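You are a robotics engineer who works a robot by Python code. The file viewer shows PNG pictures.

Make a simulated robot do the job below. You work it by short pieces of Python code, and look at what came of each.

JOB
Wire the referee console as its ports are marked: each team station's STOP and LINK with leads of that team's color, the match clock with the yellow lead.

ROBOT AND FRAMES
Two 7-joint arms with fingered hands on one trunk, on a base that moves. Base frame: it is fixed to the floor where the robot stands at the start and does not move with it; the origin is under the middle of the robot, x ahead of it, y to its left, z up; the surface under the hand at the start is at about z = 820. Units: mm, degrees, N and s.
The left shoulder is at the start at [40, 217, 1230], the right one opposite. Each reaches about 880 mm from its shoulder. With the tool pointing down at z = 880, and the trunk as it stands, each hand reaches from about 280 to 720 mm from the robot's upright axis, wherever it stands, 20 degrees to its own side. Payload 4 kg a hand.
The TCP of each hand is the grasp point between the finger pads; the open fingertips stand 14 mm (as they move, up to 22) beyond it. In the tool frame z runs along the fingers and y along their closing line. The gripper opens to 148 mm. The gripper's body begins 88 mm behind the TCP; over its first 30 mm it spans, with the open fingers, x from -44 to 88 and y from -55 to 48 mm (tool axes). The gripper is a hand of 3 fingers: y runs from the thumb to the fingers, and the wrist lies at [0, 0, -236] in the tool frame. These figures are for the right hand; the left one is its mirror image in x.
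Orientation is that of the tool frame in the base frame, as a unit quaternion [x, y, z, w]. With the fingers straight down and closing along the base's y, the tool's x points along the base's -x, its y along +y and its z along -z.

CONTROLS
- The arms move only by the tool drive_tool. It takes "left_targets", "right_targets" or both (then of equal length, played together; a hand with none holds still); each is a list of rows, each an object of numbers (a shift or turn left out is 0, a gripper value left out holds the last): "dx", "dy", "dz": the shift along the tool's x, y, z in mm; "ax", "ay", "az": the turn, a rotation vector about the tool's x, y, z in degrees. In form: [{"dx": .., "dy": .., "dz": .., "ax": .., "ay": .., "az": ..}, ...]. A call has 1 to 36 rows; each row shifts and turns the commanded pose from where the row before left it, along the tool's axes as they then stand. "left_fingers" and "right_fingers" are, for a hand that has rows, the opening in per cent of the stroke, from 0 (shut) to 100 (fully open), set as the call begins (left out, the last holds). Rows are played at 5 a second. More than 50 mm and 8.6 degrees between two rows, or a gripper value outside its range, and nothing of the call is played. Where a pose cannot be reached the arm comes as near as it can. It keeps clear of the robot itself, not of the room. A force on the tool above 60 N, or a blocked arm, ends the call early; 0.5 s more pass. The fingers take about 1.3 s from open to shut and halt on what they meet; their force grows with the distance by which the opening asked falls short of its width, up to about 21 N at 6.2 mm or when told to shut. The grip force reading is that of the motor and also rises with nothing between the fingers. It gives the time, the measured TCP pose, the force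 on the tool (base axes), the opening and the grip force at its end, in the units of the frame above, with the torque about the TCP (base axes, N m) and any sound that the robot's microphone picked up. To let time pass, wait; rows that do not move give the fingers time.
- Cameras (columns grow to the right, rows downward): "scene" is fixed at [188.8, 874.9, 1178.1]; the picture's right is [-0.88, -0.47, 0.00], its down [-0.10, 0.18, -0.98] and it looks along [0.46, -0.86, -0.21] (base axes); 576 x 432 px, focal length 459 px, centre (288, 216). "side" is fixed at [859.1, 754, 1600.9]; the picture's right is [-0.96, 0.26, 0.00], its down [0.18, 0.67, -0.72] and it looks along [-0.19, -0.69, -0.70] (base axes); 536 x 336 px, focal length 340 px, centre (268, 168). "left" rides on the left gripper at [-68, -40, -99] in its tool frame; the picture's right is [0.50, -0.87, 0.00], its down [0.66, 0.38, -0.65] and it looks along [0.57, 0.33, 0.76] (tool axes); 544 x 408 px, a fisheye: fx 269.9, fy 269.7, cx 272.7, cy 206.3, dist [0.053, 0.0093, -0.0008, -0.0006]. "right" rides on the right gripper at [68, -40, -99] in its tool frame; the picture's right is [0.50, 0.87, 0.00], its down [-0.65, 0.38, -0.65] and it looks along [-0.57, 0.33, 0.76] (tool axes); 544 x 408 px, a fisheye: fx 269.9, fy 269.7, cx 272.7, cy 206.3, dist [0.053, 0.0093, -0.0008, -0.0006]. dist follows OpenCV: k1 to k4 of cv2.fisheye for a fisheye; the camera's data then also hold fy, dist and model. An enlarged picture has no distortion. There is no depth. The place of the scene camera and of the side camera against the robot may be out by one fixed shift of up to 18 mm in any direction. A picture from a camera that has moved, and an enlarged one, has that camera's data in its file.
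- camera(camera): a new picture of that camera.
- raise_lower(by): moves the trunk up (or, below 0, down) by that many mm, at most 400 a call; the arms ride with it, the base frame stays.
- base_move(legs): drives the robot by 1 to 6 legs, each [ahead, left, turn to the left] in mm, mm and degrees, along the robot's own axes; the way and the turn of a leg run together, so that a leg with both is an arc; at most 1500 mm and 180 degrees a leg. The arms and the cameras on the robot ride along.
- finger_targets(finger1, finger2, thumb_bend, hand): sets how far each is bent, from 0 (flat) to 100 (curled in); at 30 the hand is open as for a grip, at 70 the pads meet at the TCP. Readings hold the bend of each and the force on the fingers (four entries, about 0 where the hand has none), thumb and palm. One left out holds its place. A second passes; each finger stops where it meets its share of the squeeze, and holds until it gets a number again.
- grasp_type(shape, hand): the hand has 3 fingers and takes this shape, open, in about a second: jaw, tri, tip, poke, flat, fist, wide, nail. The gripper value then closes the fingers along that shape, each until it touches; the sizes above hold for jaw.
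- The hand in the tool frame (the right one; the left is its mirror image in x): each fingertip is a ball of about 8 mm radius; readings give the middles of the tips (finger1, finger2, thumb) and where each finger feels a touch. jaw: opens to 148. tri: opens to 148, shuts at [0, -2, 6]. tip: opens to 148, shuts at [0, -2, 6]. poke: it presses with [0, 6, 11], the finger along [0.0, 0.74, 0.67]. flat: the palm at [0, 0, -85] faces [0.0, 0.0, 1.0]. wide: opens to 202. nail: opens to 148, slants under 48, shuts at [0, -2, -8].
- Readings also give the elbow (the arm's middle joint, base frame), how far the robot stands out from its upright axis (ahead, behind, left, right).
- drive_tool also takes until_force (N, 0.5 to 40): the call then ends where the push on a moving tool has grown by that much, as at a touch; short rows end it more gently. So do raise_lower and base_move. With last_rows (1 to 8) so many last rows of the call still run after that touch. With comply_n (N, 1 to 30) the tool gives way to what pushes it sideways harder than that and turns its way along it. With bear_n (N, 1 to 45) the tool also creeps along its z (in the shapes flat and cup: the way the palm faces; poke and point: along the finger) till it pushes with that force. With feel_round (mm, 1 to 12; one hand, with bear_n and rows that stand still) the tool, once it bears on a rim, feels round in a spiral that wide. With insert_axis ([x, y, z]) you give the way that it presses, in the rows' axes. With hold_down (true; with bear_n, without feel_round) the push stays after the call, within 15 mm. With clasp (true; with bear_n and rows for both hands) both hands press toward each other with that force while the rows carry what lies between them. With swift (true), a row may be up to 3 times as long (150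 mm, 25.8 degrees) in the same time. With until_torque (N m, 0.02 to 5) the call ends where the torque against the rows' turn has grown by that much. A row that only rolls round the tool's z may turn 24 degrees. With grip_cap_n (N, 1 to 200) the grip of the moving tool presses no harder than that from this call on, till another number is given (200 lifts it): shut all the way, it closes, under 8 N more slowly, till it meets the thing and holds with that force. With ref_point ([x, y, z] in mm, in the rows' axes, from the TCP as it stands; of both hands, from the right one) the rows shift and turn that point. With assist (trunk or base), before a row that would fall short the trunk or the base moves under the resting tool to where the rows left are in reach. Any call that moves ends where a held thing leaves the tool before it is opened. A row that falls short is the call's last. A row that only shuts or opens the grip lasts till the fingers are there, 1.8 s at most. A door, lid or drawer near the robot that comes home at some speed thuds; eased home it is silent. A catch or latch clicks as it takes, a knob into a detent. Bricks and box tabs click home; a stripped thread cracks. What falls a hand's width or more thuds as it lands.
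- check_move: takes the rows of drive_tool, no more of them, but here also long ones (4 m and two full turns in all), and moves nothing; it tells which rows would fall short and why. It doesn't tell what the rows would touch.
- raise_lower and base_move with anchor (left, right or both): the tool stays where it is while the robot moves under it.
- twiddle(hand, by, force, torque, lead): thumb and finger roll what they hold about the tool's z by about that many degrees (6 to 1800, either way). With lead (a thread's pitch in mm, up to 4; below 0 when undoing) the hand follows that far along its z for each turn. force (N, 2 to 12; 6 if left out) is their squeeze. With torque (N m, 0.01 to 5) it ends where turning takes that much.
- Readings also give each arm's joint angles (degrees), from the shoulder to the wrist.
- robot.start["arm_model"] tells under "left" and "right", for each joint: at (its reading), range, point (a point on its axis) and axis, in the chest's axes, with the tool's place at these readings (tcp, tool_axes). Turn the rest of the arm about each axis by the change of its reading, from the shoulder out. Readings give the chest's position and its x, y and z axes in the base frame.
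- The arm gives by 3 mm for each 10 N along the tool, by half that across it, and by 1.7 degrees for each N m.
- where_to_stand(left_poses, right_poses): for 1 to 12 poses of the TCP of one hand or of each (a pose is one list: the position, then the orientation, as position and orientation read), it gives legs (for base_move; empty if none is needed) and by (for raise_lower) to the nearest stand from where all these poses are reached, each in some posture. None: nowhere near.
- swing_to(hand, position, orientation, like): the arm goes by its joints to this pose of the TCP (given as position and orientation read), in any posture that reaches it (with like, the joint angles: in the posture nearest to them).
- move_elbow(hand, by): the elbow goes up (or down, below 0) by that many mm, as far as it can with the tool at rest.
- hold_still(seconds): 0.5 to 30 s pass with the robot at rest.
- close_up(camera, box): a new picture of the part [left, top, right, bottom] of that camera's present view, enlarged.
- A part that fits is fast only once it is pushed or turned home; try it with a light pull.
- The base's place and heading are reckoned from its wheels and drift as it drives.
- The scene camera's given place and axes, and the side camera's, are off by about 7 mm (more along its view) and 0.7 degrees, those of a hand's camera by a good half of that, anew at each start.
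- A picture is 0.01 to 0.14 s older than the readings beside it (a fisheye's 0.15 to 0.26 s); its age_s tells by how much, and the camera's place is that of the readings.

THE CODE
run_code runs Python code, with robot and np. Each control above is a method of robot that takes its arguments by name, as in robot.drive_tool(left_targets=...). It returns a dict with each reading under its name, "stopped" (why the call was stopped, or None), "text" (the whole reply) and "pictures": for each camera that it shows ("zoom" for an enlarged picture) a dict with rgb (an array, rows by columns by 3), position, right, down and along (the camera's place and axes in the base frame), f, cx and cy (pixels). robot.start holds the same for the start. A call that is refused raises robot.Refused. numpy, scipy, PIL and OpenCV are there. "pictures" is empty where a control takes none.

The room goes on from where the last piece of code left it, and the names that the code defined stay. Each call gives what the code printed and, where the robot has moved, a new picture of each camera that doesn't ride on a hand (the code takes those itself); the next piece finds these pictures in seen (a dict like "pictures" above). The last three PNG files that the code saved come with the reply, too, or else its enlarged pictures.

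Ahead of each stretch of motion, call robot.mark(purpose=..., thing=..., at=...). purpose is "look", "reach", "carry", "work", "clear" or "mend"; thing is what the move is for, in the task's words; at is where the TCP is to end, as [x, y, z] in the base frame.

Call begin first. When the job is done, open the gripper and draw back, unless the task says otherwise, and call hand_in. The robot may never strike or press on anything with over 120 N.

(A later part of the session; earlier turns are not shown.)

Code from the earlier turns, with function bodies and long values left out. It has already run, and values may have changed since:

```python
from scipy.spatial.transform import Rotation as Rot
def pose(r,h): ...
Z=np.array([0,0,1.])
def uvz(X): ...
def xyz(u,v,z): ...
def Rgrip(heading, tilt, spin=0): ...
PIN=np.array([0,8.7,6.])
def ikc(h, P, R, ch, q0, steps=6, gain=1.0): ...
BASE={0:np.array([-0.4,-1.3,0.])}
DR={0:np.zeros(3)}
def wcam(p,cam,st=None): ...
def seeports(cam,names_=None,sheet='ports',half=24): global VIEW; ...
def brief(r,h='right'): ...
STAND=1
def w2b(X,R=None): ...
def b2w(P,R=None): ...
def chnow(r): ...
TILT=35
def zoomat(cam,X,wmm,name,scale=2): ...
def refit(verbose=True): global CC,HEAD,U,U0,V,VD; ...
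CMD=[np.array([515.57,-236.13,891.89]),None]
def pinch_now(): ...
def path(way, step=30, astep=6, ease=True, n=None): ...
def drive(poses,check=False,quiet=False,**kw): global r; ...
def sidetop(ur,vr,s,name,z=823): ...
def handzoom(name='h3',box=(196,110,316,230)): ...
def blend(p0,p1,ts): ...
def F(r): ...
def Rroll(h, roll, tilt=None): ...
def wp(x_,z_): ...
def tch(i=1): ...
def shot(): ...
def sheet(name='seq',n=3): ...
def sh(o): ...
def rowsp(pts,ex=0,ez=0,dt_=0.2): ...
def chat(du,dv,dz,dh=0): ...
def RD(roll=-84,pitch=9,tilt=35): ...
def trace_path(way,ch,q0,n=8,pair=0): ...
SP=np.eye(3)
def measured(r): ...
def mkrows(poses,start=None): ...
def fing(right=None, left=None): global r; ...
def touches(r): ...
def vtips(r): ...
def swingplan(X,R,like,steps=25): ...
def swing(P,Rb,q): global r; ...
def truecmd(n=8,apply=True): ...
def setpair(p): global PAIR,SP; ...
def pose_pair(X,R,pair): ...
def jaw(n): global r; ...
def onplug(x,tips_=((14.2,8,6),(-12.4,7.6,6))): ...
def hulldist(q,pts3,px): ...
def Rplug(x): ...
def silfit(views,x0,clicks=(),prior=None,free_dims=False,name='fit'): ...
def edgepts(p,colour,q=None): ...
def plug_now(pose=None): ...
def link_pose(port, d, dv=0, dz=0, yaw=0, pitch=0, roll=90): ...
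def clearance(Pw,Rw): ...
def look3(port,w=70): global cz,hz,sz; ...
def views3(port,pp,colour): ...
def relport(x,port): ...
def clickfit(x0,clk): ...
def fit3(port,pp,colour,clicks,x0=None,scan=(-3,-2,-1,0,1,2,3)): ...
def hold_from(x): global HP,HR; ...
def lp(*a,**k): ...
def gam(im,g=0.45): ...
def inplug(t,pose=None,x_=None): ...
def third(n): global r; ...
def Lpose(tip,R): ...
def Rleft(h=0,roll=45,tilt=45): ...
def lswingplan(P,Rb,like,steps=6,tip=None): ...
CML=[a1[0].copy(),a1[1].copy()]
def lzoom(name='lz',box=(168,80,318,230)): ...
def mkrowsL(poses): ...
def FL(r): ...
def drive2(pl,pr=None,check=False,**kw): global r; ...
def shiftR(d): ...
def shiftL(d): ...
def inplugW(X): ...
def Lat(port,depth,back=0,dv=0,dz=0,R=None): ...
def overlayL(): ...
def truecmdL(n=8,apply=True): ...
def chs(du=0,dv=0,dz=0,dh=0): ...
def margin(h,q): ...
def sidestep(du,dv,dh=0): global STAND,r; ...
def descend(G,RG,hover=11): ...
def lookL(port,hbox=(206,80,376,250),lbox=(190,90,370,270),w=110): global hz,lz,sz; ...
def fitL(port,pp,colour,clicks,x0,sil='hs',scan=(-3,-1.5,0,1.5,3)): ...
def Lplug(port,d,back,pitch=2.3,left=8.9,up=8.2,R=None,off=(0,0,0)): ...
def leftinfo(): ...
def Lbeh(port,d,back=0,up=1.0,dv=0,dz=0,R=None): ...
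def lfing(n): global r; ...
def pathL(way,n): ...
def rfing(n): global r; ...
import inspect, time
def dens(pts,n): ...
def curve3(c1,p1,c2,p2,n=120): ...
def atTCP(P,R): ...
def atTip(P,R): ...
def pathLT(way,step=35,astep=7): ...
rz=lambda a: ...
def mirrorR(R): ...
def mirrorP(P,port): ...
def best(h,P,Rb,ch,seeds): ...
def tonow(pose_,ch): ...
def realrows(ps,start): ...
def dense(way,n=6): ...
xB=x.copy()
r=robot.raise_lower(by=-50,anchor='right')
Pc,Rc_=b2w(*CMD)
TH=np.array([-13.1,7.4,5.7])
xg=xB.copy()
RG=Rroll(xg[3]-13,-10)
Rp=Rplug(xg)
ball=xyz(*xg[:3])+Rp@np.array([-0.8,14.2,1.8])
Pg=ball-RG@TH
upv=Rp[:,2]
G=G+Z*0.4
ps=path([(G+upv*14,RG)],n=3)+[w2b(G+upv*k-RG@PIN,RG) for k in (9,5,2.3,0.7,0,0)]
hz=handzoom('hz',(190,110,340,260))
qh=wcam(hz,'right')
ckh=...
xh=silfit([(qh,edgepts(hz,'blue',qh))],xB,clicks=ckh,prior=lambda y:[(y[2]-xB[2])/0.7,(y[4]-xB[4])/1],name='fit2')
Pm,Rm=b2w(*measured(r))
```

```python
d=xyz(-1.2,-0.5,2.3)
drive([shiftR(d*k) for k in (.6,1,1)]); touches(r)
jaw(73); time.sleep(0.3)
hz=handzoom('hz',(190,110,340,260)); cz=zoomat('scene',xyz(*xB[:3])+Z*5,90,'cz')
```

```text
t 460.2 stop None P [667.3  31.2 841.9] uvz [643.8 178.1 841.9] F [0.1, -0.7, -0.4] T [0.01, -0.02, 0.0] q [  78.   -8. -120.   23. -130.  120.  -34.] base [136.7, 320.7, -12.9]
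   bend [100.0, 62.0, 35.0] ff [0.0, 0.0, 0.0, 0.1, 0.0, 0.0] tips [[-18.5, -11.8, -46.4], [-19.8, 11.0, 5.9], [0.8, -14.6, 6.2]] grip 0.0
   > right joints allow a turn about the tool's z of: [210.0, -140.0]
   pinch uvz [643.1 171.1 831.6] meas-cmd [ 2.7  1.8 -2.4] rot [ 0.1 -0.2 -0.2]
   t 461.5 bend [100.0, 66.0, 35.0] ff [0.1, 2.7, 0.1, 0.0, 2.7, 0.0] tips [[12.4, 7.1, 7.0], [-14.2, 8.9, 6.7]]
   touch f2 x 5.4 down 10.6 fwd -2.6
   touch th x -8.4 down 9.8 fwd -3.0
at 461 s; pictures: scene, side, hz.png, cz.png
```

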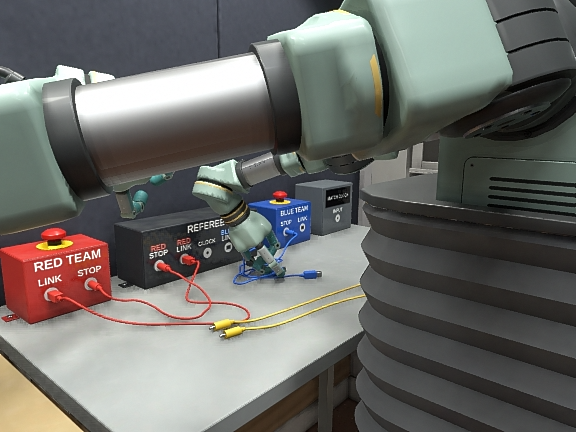

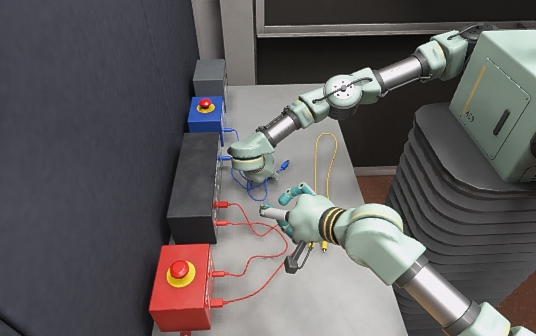

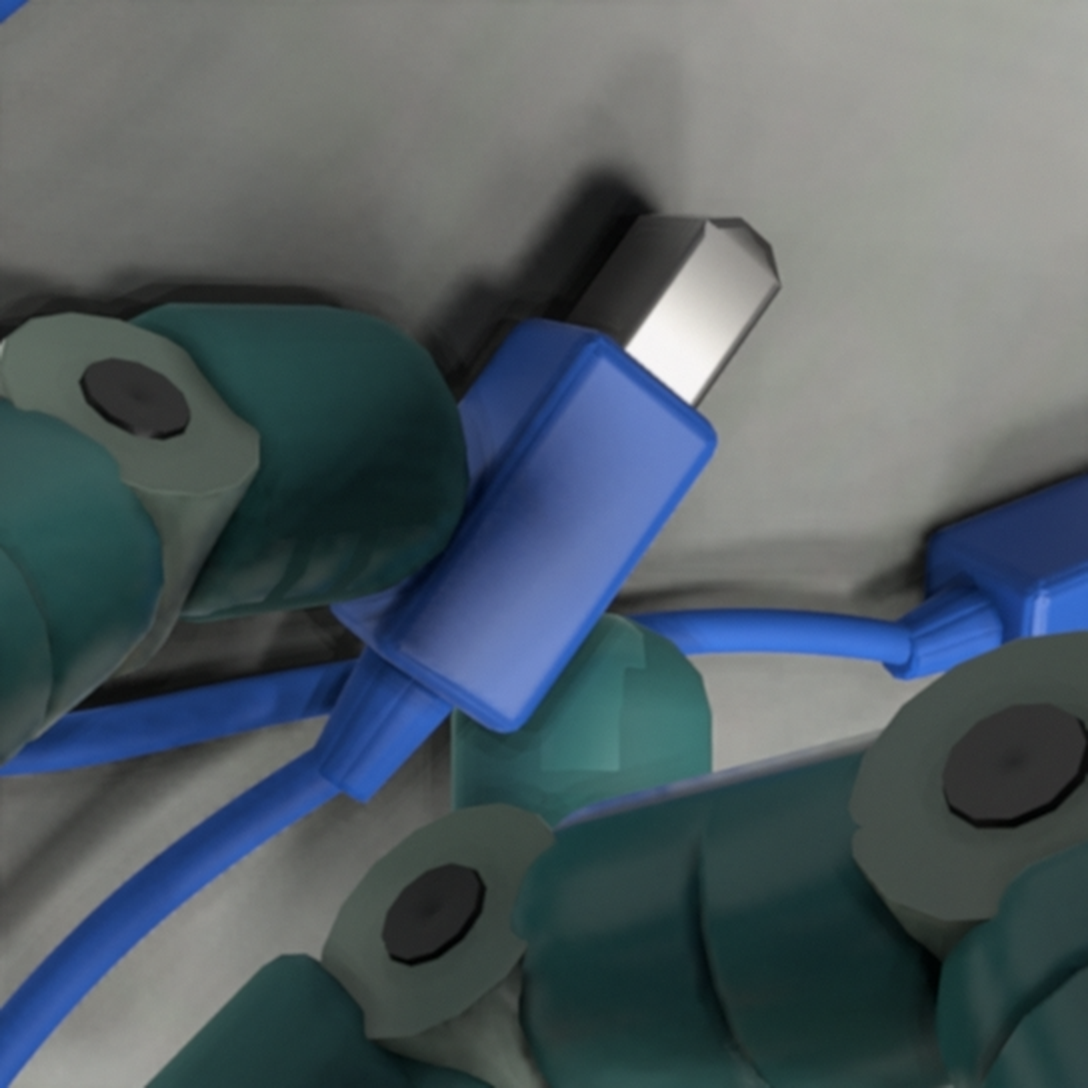

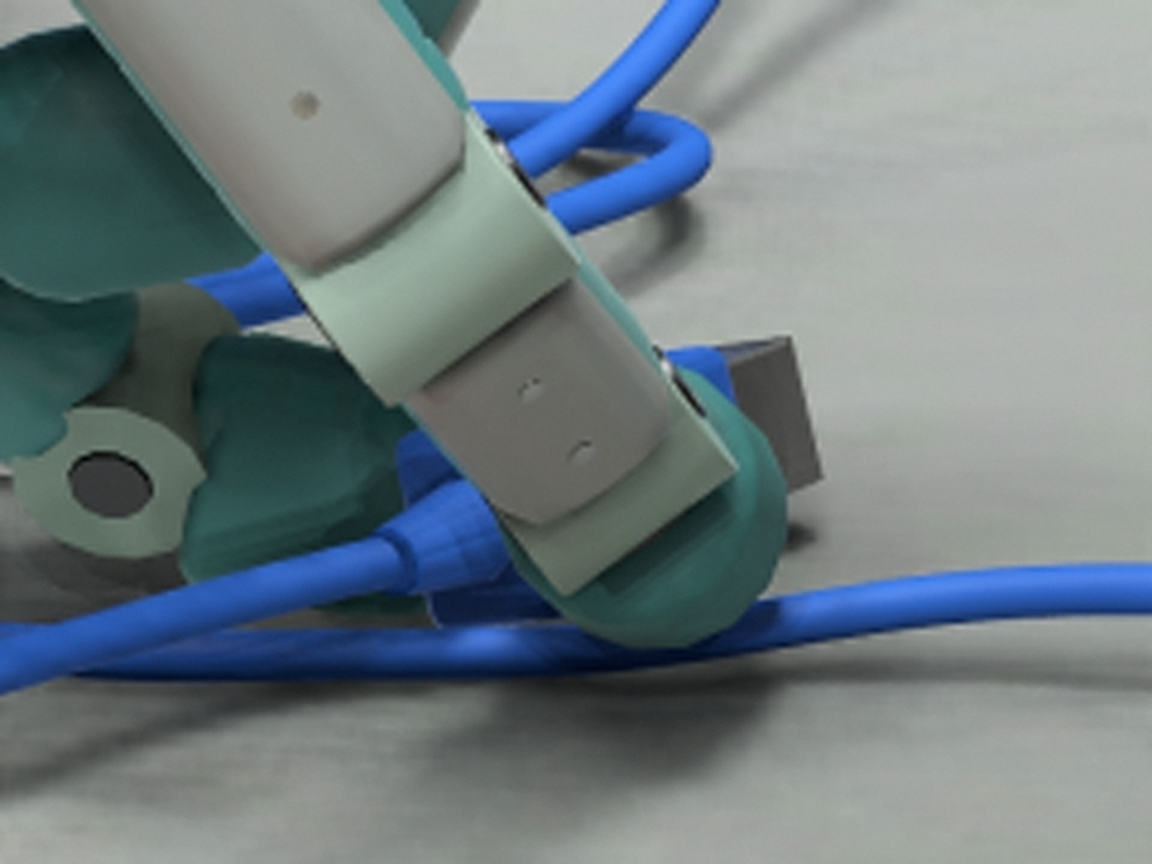

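```python
qh,qc=wcam(hz,'right'),wcam(cz,'scene')
ckh=[(qh,(24.6,4,6),(708,222),0.2),(qh,(24.6,-4,6),(779,282),0.2),(qh,(14,4,6),(626,347),0.2),(qh,(14,-4,6),(694,405),0.2),(qh,(24.6,4,-6),(639,217),0.2),(qh,(-23,0,0),(335,778),0.4),
     (qc,(24.6,-4,6),(789,338),0.3),(qc,(24.6,-4,-6),(822,476),0.3),(qc,(-23,0,0),(397,562),0.4)]
x=silfit([(qh,edgepts(hz,'blue',qh))],xB,clicks=ckh,name='fit2')
xh=silfit([(qh,edgepts(hz,'blue',qh))],x,clicks=ckh[:6],name=None)
def hold_meas(x):
    global HP,HR
    Pw,Rw=b2w(*measured(r)); HP=Rw.T@(xyz(*x[:3])-Pw); HR=Rw.T@Rplug(x)
    print('HP',HP,'ypr',(Rot.from_matrix(Rgrip(0,TILT)@HR).as_euler('ZYX',degrees=True)).round(1),'tips in plug',[(HR.T@(t-HP)).round(1).tolist() for t in vtips(r)[1:]])
hold_meas(xh); hold_meas(x)
for roll,pitch in ((90,0),(87.5,2.3)):
    Pw,Rw=link_pose('bL',3,roll=roll,pitch=pitch); print(clearance(Pw,Rw),'cam',uvz(Pw+Rw@SP.T@np.array([68,-40,-99])))
```

```text
centre [645.1 163.1 830.3] head -83.6 pitch 1.5 roll -17.7 sd [0.2 0.1 0.3 0.5 0.6 1.2] n [37] rms 3.65 
centre [644.4 162.6 829.3] head -83.1 pitch 0.7 roll -17.7 sd [0.3 0.1 0.3 0.6 0.5 0.8] n [126] rms 0.56 
HP [-2.8  3.  12.4] ypr [14.8 -2.  -8.2] tips in plug [[-10.0, -13.2, 0.5], [-4.8, 12.8, 3.3]]
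HP [-3.3  2.9 11.2] ypr [14.4 -1.1 -8.2] tips in plug [[-9.5, -13.8, -0.8], [-4.5, 12.3, 2.1]]
{'PIP': 1.3, 'DIP': 12.0, 'MCP': 6.5, 'palm': -2.6, 'wrist': -8.4} cam [ 752.6 -220.1  918.1]
{'PIP': 5.6, 'DIP': 14.4, 'MCP': 13.6, 'palm': 5.7, 'wrist': 7.1} cam [ 755.  -217.7  924.9]
at 461 s; pictures: fit2.png
```

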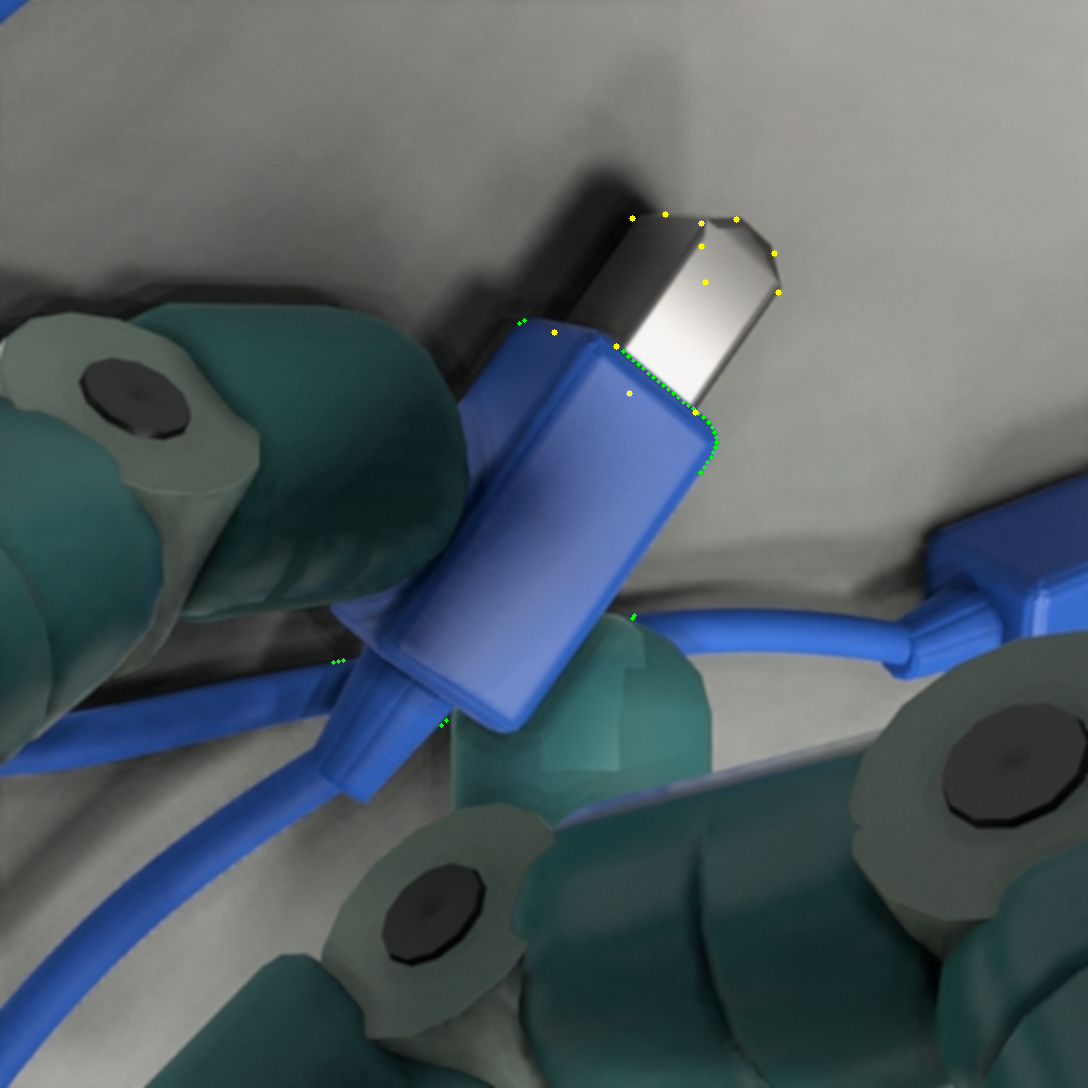

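```python
hold_meas(xh)
robot.mark(purpose='carry',thing='blue LINK plug toward the blue station, drawing its cord along',at=list(map(float,w2b(xyz(625,-170,860)))))
X0,R0=pinch_now()
ps=path([(X0+xyz(-1,-6,16),R0),(X0+xyz(-18,-62,24),R0)],step=11); print(len(ps))
drive(ps,until_force=2.0); touches(r); F(r); time.sleep(0.3)
hz=handzoom('hz',(190,110,340,260)); cz=zoomat('scene',xyz(670,170,835),260,'cz')
```

```text
HP [-2.8  3.  12.4] ypr [14.8 -2.  -8.2] tips in plug [[-10.0, -13.2, 0.5], [-4.8, 12.8, 3.3]]
9
t 465.3 stop None P [632.8 -28.1 867.9] uvz [623.3 112.6 867.9] F [1.5, -0.2, -0.3] T [-0.01, 0.01, -0.02] q [  86.   10. -119.   54. -131.  120.  -21.] base [136.7, 320.7, -12.9]
   bend [100.0, 66.0, 35.0] ff [0.0, 2.7, 0.0, 0.0, 2.6, 0.0] tips [[-18.5, -11.8, -46.4], [-12.3, 7.2, 7.0], [-0.6, -16.7, 6.7]] grip 2.7
   > right_touch: [-, [-9.2, 1.5, 7.8], [-2.4, -10.5, 7.1]]
   > right joints allow a turn about the tool's z of: [210.0, -150.0]
   pinch uvz [623.4 105.7 858.2] meas-cmd [ 0.4 -1.2  0.2] rot [ 0.1 -0.2 -0.2]
   touch f2 x 5.9 down 10.5 fwd -1.4
   touch th x -7.9 down 10.0 fwd -1.9
   force u,v,z [ 1.5  0.1 -0.3]
at 465 s; pictures: scene, side, hz.png, cz.png
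```

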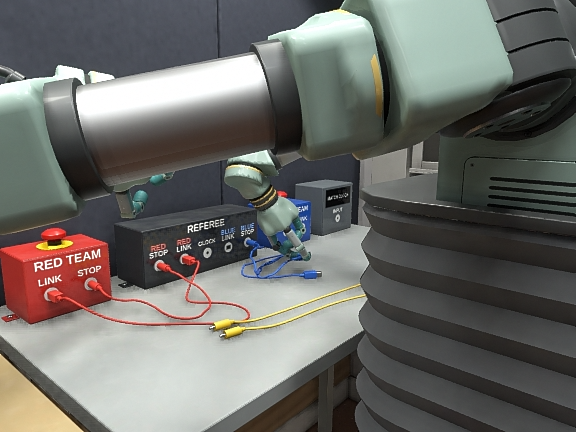

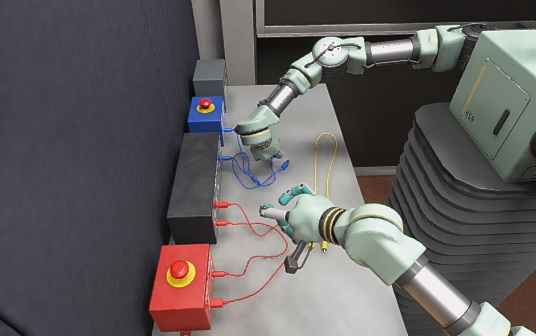

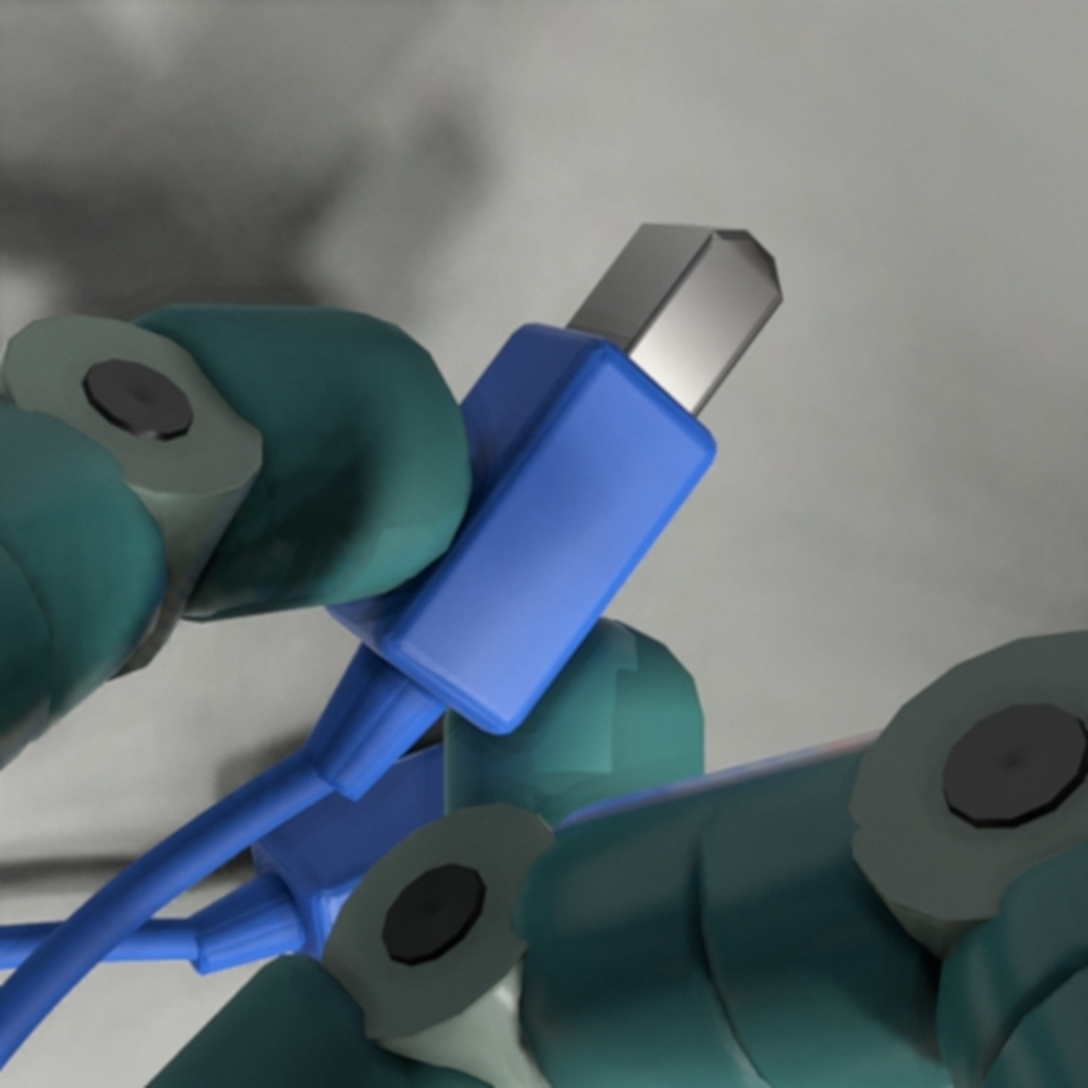

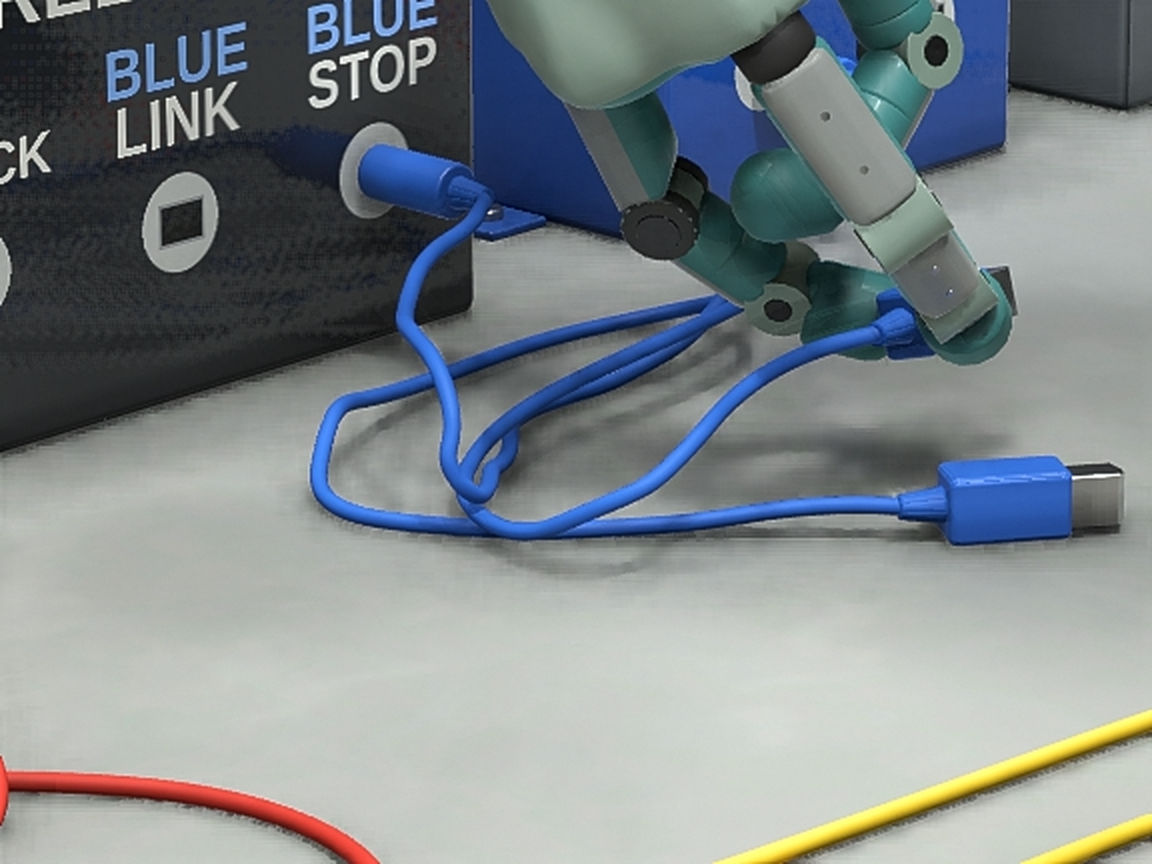

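```python
tv=sidetop((560,790),(20,290),4,'tv'); sz=zoomat('side',xyz(685,200,835),90,'sz'); cz=zoomat('scene',xyz(685,200,835),80,'cz')
```

```text
at 465 s; pictures: tv.png, sz.png, cz.png
```

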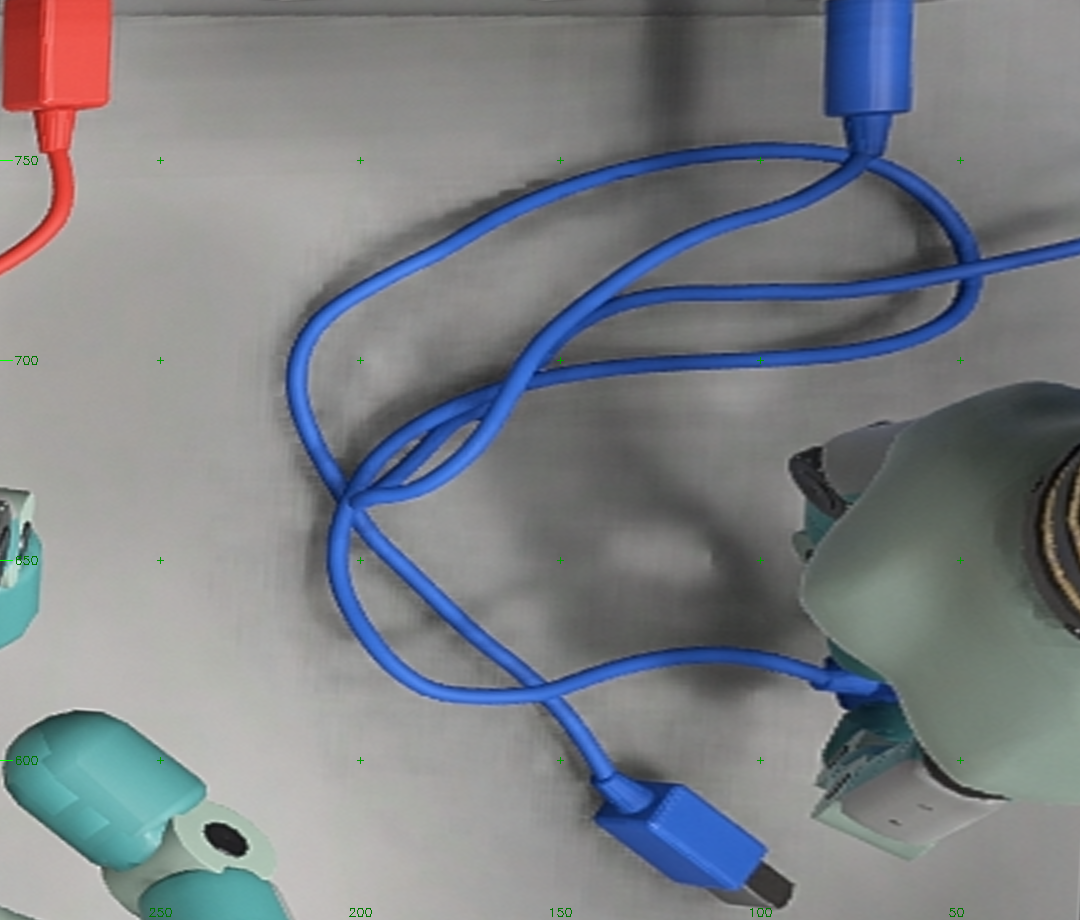

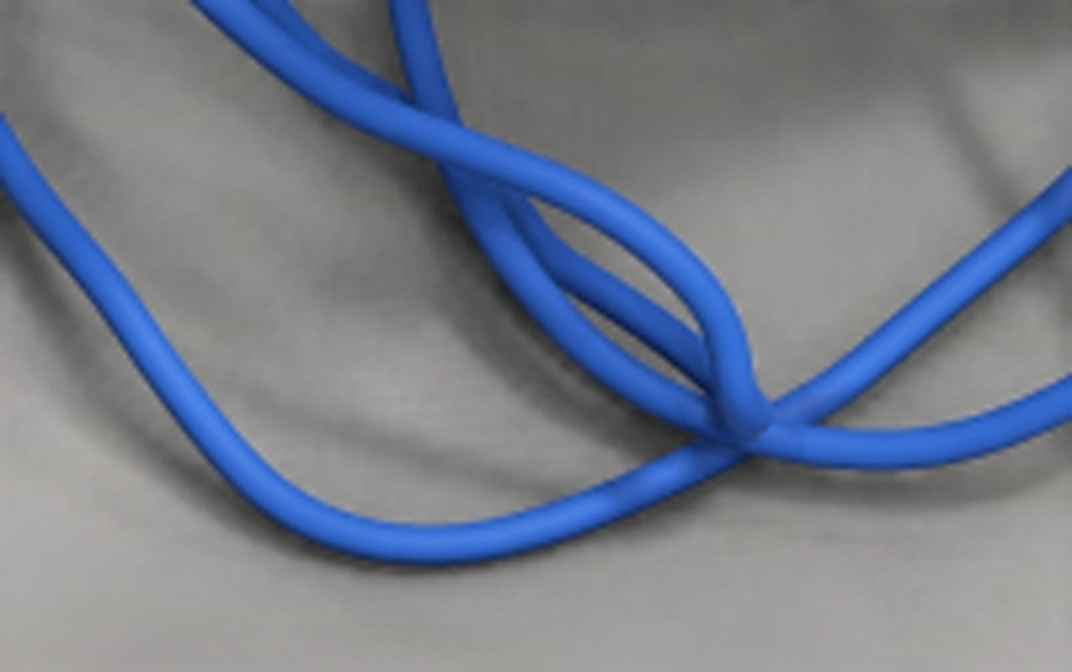

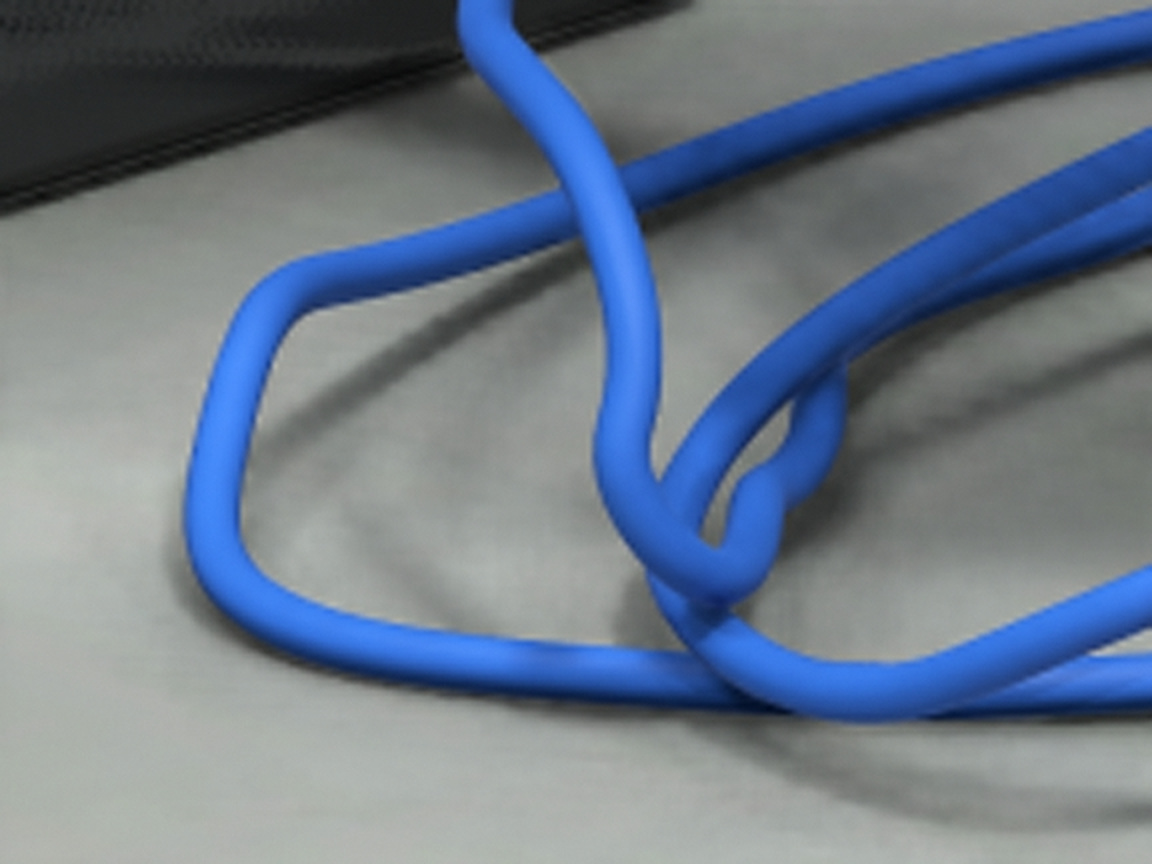

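```python
def sidestep(du,dv,dh=0,**kw):
    global r,STAND
    h=np.radians(r['robot x, y, heading'][2]); d=w2b(xyz(du,dv,0))-w2b(xyz(0,0,0)); leg=[float(d[0]*np.cos(h)+d[1]*np.sin(h)),float(-d[0]*np.sin(h)+d[1]*np.cos(h)),float(dh)]
    b0_=np.array(r['robot x, y, heading'])
    r=robot.base_move(legs=[leg],**kw); b1=np.array(r['robot x, y, heading']); print('leg',np.round(leg,1),'stopped',r['stopped'],'base',b1,'t',r['time'])
    d_old=DR[STAND].copy(); Xb=b2w(np.r_[b1[:2],0])
    STAND+=1; BASE[STAND]=b1; DR[STAND]=np.r_[Xb[:2]-b1[:2],d_old[2]]
    Rz=Rot.from_euler('z',b1[2]-b0_[2],degrees=True).as_matrix()
    for C in (CMD,CML): C[:]=[Rz@(C[0]-np.r_[b0_[:2],0])+np.r_[b1[:2],0],Rz@C[1]]
    print('meas-cmd right',measured(r)[0]-CMD[0],np.degrees(Rot.from_matrix(measured(r)[1]@CMD[1].T).as_rotvec()),'left',pose(r,'left')[0]-CML[0])
sidestep(4,-275,0,until_force=2.5); brief(r); touches(r); F(r); time.sleep(0.3)
hz=handzoom('hz',(190,110,340,260)); tv=sidetop((540,790),(-220,260),2.3,'tv')
```

```text
leg [   3.1 -275.     0. ] stopped None base [ 74.9  48.1 -12.4] t 471.3
meas-cmd right [ 3.8 -2.3  0.1] [ 0.2 -0.2 -0.2] left [ 4.3 -1.   0.2]
t 471.3 stop None P [ 578.  -296.   868.1] uvz [ 629.2 -160.7  868.1] F [-0.8, 0.1, 0.7] T [0.01, -0.01, -0.01] q [  86.   10. -119.   54. -131.  120.  -21.] base [74.9, 48.1, -12.4]
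   bend [100.0, 66.0, 35.0] ff [0.0, 2.5, 0.0, 0.1, 2.6, 0.0] tips [[-18.5, -11.8, -46.4], [-12.3, 7.2, 7.0], [-0.6, -16.7, 6.7]] grip 2.5
   > right_touch: [-, [-11.0, 0.9, 7.6], [-1.7, -10.4, 7.9]]
   touch f2 x 6.3 down 11.4 fwd -3.1
   touch th x -8.2 down 10.3 fwd -0.9
   force u,v,z [-0.8 -0.1  0.7]
at 471 s; pictures: scene, side, hz.png, tv.png
```

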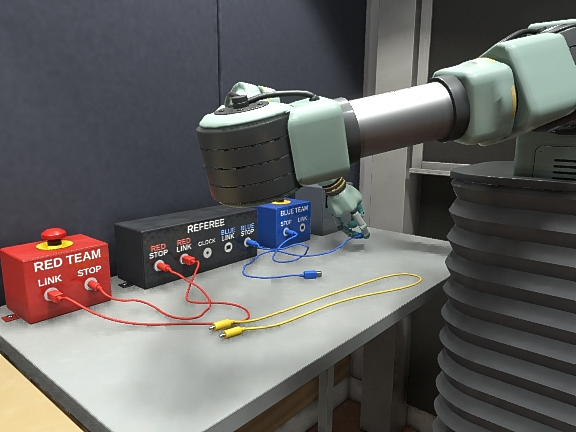

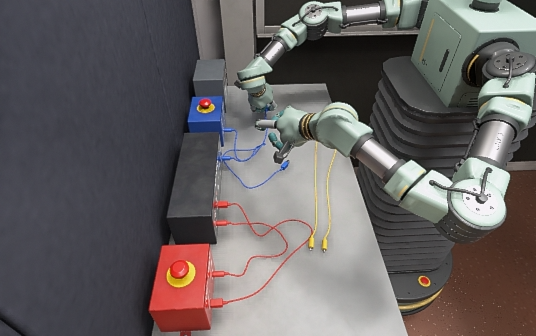

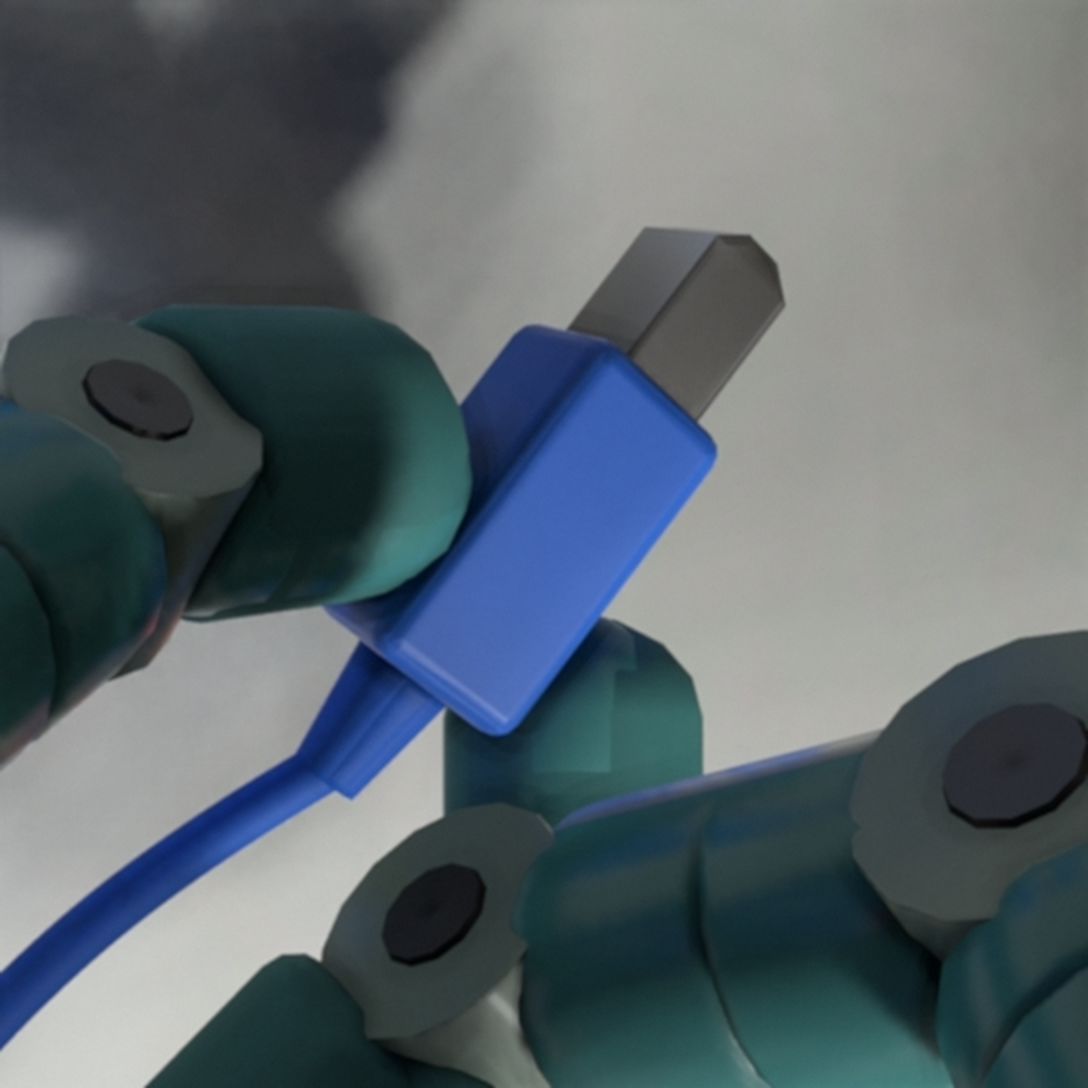

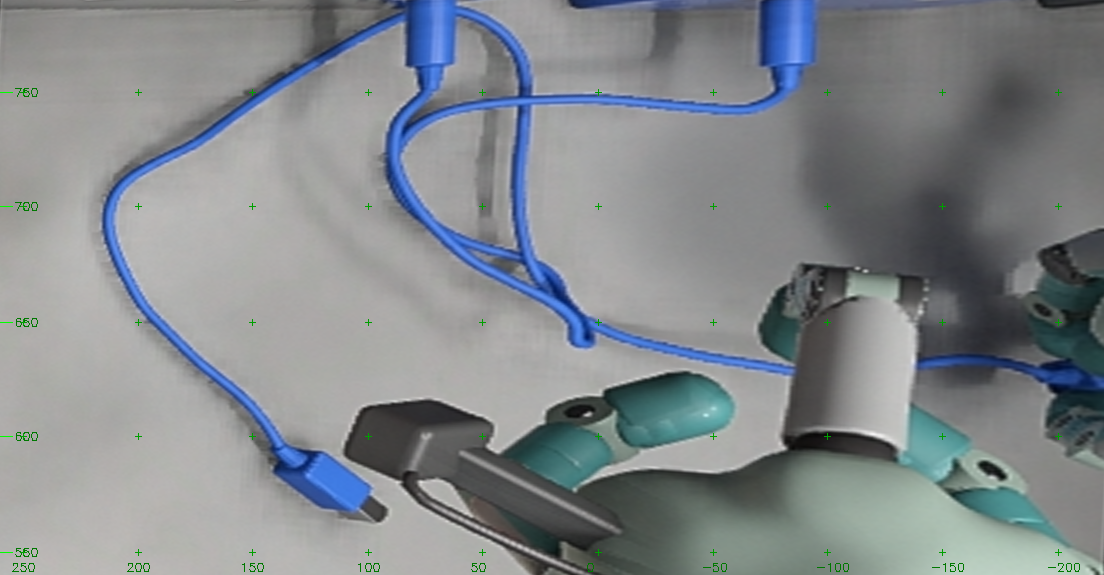

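```python
truecmd(); truecmdL(); seeports('right',half=34,sheet='pr'); seeports('left',half=34,sheet='pl'); refit()
print(uvz(b2w(np.r_[r['robot x, y, heading'][:2],0])),r['chest position'])
qh=wcam(hz,'right')
ckh=[(qh,(24.6,4,6),(719,236),0.2),(qh,(24.6,-4,6),(784,304),0.2),(qh,(14,4,6),(633,357),0.2),(qh,(14,-4,6),(699,417),0.2),(qh,(24.6,4,-6),(645,229),0.2),(qh,(-23,0,0),(322,775),0.4)]
xh=silfit([(qh,edgepts(hz,'blue',qh))],plug_now(),clicks=ckh,name=None); hold_meas(xh)
Pw,Rw=link_pose('bL',3,roll=87.5,pitch=2.3); print(clearance(Pw,Rw),'cam',uvz(Pw+Rw@SP.T@np.array([68,-40,-99])))
```

```text
true cmd - CMD [ 3.2 -1.3  1.1] sd 0.27
   true left cmd - CML [ 3.1 -0.2  0. ] sd 0.28
right []
left [('cBS', [-7.62, -0.44], (63, 12.11)), ('bS', [-6.84, 0.26], (62, 12.13)), ('bL', [-6.59, 0.58], (90, 12.09)), ('kI', [-4.82, 1.61], (90, 12.08))]
rms 0.45 right [ 2.3  0.2 -3.4  0.   0.1  0.4] scene [ 2.9 14.4  2.8  0.1  0.3 -0.5] side [ 0.4  1.9  1.4  0.1 -0.1  0.3]
drift [-0.7 -5.8  0.1] U0 785.85 head -12.79 portz 864.73 last view [ 0.1  0.1 -0.   0.  -0.   0. ]
[63.  57.7  0. ] [82.6, 48.3, 1211.3]
centre [ 632.4 -170.7  857.2] head -85.9 pitch 1.3 roll -18.7 sd [0.3 0.1 0.4 0.6 0.6 0.7] n [108] rms 0.74 
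HP [-3.5  2.3 10.8] ypr [11.8 -0.9 -9. ] tips in plug [[-9.2, -14.2, -1.8], [-5.4, 11.9, 1.5]]
{'PIP': 2.8, 'DIP': 13.2, 'MCP': 9.2, 'palm': 0.8, 'wrist': -2.0} cam [ 751.1 -217.8  922.6]
at 471 s; pictures: scene, side, pl.png
```

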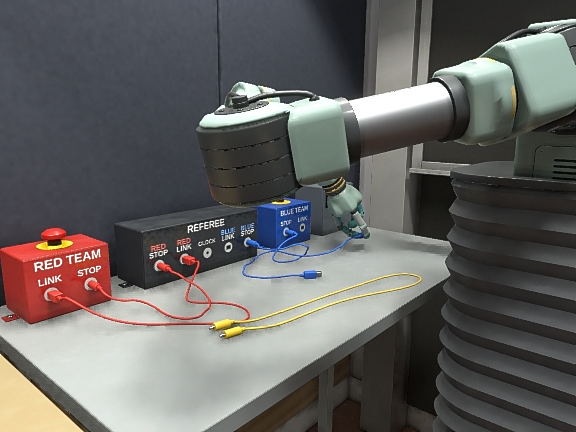

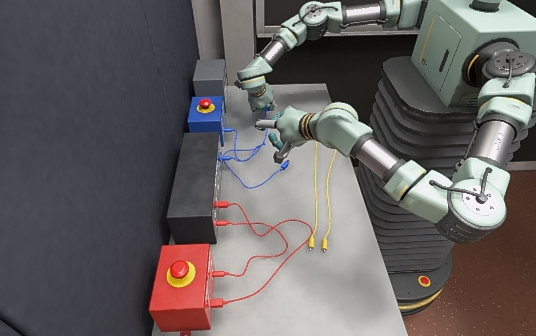

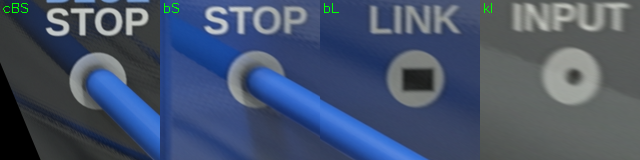

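```python
port='bL'
X0,R0=pinch_now(); Pf,Rf=link_pose(port,-13,0,6,0,4,84); Xf=Pf+Rf@PIN; print(uvz(X0),uvz(Xf),clearance(Pf,Rf))
wayB=[(xyz(628,-150,862),Rroll(-62,-4)),(xyz(650,-125,872),Rroll(-20,14)),(xyz(700,-108,882),Rroll(-4,58)),(Xf,Rf)]
pr=path(wayB,step=22,astep=7.0); pr+=[pr[-1]]; n=len(pr); print(n)
t=np.clip((np.arange(1,n+1)-n*0.3)/(n*0.68),0,1); t=3*t**2-2*t**3
pl=blend(CML,Lat(port,3,36,42,28),t)
drive2(pl,pr,check=True)
ch=chnow(r); q=np.array(r['right_joint angles']); ql=np.array(r['left_joint angles'])
for i,(p_,l_) in enumerate(zip(pr,pl)):
    q,e,el=ikc('right',p_[0],p_[1]@SP.T,ch,q,4); ql,e2,el2=ikc('left',*l_,ch,ql,4); Pw,Rw=b2w(*p_)
    if i%2==0 or i==n-1: print(uvz(Pw+Rw@PIN).round(),min(clearance(Pw,Rw).values()),uvz(Pw+Rw@SP.T@np.array([68,-40,-99])).round(),q.round().astype(int),round(e,1),uvz(b2w(el)).round(),'| L',uvz(b2w(l_[0])).round(),ql.round().astype(int),round(e2,1))
```

```text
[ 629.  -162.2  859.1] [737.8 -97.1 871.4] {'PIP': 12.7, 'DIP': 21.1, 'MCP': 22.4, 'palm': 15.6, 'wrist': 21.3}
31
check: left hand would fall short: row 23, 24, 25, 26, 27, 28, 29 (row 23: joint 5 at its end (1 is at the shoulder); short by 12.0 mm and 1.0 degrees; another posture of the arm reaches the last pose; with assist the robot looks for a place from which the rows are in reach)
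left fingertips at the last pose, as now bent (base frame): [[667.0, -171.0, 887.0], [662.0, -195.0, 910.0], [689.0, -173.0, 913.0]]
right fingertips at the last pose, as now bent (base frame): [[653.0, -280.0, 881.0], [697.0, -252.0, 860.0], [703.0, -254.0, 886.0]]
[ 629. -161.  859.] 40.8 [ 717. -147.  960.] [  87    9 -120   56 -130  118  -21] 0.2 [ 471. -187. 1178.] | L [ 640.  223. 1058.] [  65   57  -63  112 -116   47   47] 0.3
[ 628. -159.  860.] 40.8 [ 711. -134.  962.] [  88   12 -120   64 -133  114  -19] 0.2 [ 470. -201. 1186.] | L [ 640.  223. 1058.] [  65   57  -63  112 -116   47   47] 0.1
[ 628. -156.  860.] 40.9 [ 703. -119.  965.] [  90   14 -121   74 -135  110  -17] 0.0 [ 469. -215. 1197.] | L [ 640.  223. 1058.] [  65   57  -63  112 -116   47   47] 0.0
[ 628. -152.  861.] 41.3 [ 692. -102.  969.] [  92   16 -123   83 -139  105  -15] 0.0 [ 467. -229. 1208.] | L [ 640.  223. 1058.] [  65   57  -63  112 -116   47   47] 0.2
[ 629. -147.  863.] 41.6 [676. -90. 975.] [  94   19 -125   93 -143   97  -12] 0.1 [ 462. -250. 1222.] | L [ 640.  223. 1058.] [  65   57  -63  112 -116   47   47] 0.1
[ 633. -139.  866.] 42.4 [663. -83. 984.] [  97   23 -128  102 -147   86   -8] 0.2 [ 454. -274. 1236.] | L [ 641.  218. 1055.] [  65   56  -63  113 -118   47   48] 0.3
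[ 642. -131.  869.] 43.4 [651. -79. 992.] [  99   27 -131  107 -154   74   -6] 0.2 [ 443. -301. 1245.] | L [ 645.  202. 1045.] [  64   53  -64  113 -124   48   53] 0.3
[ 651. -124.  872.] 43.8 [ 644.  -84. 1000.] [  98   34 -131  109 -160   61   -6] 0.1 [ 425. -338. 1238.] | L [ 652.  176. 1030.] [  63   49  -64  113 -132   49   59] 0.3
[ 664. -119.  876.] 42.2 [ 648. -109. 1009.] [  87   45 -115  107 -160   48  -13] 0.3 [ 386. -393. 1184.] | L [ 659.  145. 1010.] [  61   44  -65  111 -142   51   65] 0.3
[ 680. -114.  880.] 40.5 [ 658. -134. 1011.] [  75   50 -101  100 -150   29  -20] 0.2 [ 356. -415. 1140.] | L [668. 109. 988.] [  59   38  -66  109 -152   53   70] 0.3
[ 695. -110.  882.] 37.8 [ 670. -158. 1005.] [  73   50 -103   90 -124    5  -32] 0.1 [ 354. -414. 1131.] | L [677.  73. 966.] [  57   31  -67  105 -160   56   73] 0.0
[ 707. -106.  882.] 31.2 [ 688. -177.  993.] [  79   45 -118   80 -124  -20   -7] 0.0 [ 378. -394. 1145.] | L [686.  38. 944.] [  61   28  -76   99 -162   50   84] 13.4
[ 718. -103.  879.] 25.4 [ 706. -193.  978.] [  75   42 -116   70 -130  -33   14] 0.2 [ 384. -379. 1123.] | L [694.   7. 925.] [  63   24  -81   93 -162   47   88] 26.1
[ 728. -100.  876.] 19.6 [ 722. -204.  961.] [  70   39 -114   61 -129  -44   28] 0.1 [ 390. -361. 1100.] | L [700. -17. 910.] [  59   19  -74   88 -162   50   80] 31.0
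[735. -98. 873.] 14.7 [ 733. -212.  944.] [  66   35 -111   51 -128  -54   39] 0.1 [ 394. -341. 1077.] | L [703. -32. 901.] [  62   17  -79   84 -162   48   86] 31.9
[738. -97. 871.] 12.7 [ 737. -214.  937.] [  65   33 -110   47 -127  -58   43] 0.0 [ 395. -331. 1068.] | L [704. -35. 899.] [  71   16  -94   83 -162   41  103] 32.2
at 471 s; pictures: scene, side
```

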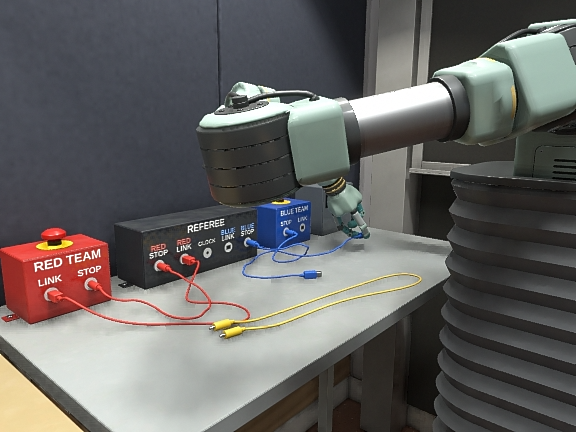

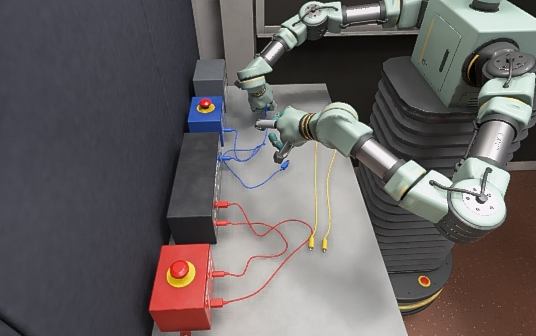

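```python
Pf,Rf=link_pose(port,-15,0,6,-1.5,4,84); Xf=Pf+Rf@PIN
wayB[-1]=(Xf,Rf); pr=path(wayB,step=22,astep=7.0); pr+=[pr[-1]]
drive(pr,check=True)
robot.mark(purpose='carry',thing='blue LINK plug to the blue station LINK port',at=list(map(float,pr[-1][0])))
drive(pr); touches(r); F(r); time.sleep(0.3)
lookL(port)
```

```text
check: every row is in reach
right fingertips at the last pose, as now bent (base frame): [[651.0, -278.0, 881.0], [696.0, -251.0, 860.0], [701.0, -253.0, 886.0]]
t 478.7 stop None P [ 698.5 -263.3  870.1] uvz [ 739.5 -102.1  870.1] F [-0.1, 0.2, -0.3] T [0.01, 0.03, 0.02] q [  68.   35. -116.   53. -118.  -56.   35.] base [74.9, 48.2, -12.4]
   bend [100.0, 66.0, 35.0] ff [0.0, 2.6, 0.0, 0.0, 2.4, 0.0] tips [[-18.5, -11.8, -46.4], [-12.3, 7.2, 7.0], [-0.6, -16.7, 6.7]] grip 2.5
   > right_touch: [-, [-9.3, 1.2, 6.6], [-1.6, -11.5, 7.4]]
   > right joints allow a turn about the tool's z of: [140.0, -220.0]
   pinch uvz [737.2 -96.8 871.3] meas-cmd [ 1.2 -1.  -0.1] rot [ 0.2 -0.4 -0.3]
   touch f2 x 5.7 down 9.7 fwd -2.3
   touch th x -9.2 down 10.2 fwd -1.6
   force u,v,z [-0.1  0.2 -0.3]
at 479 s; pictures: scene, side, hz.png, sz.png, lz.png
```

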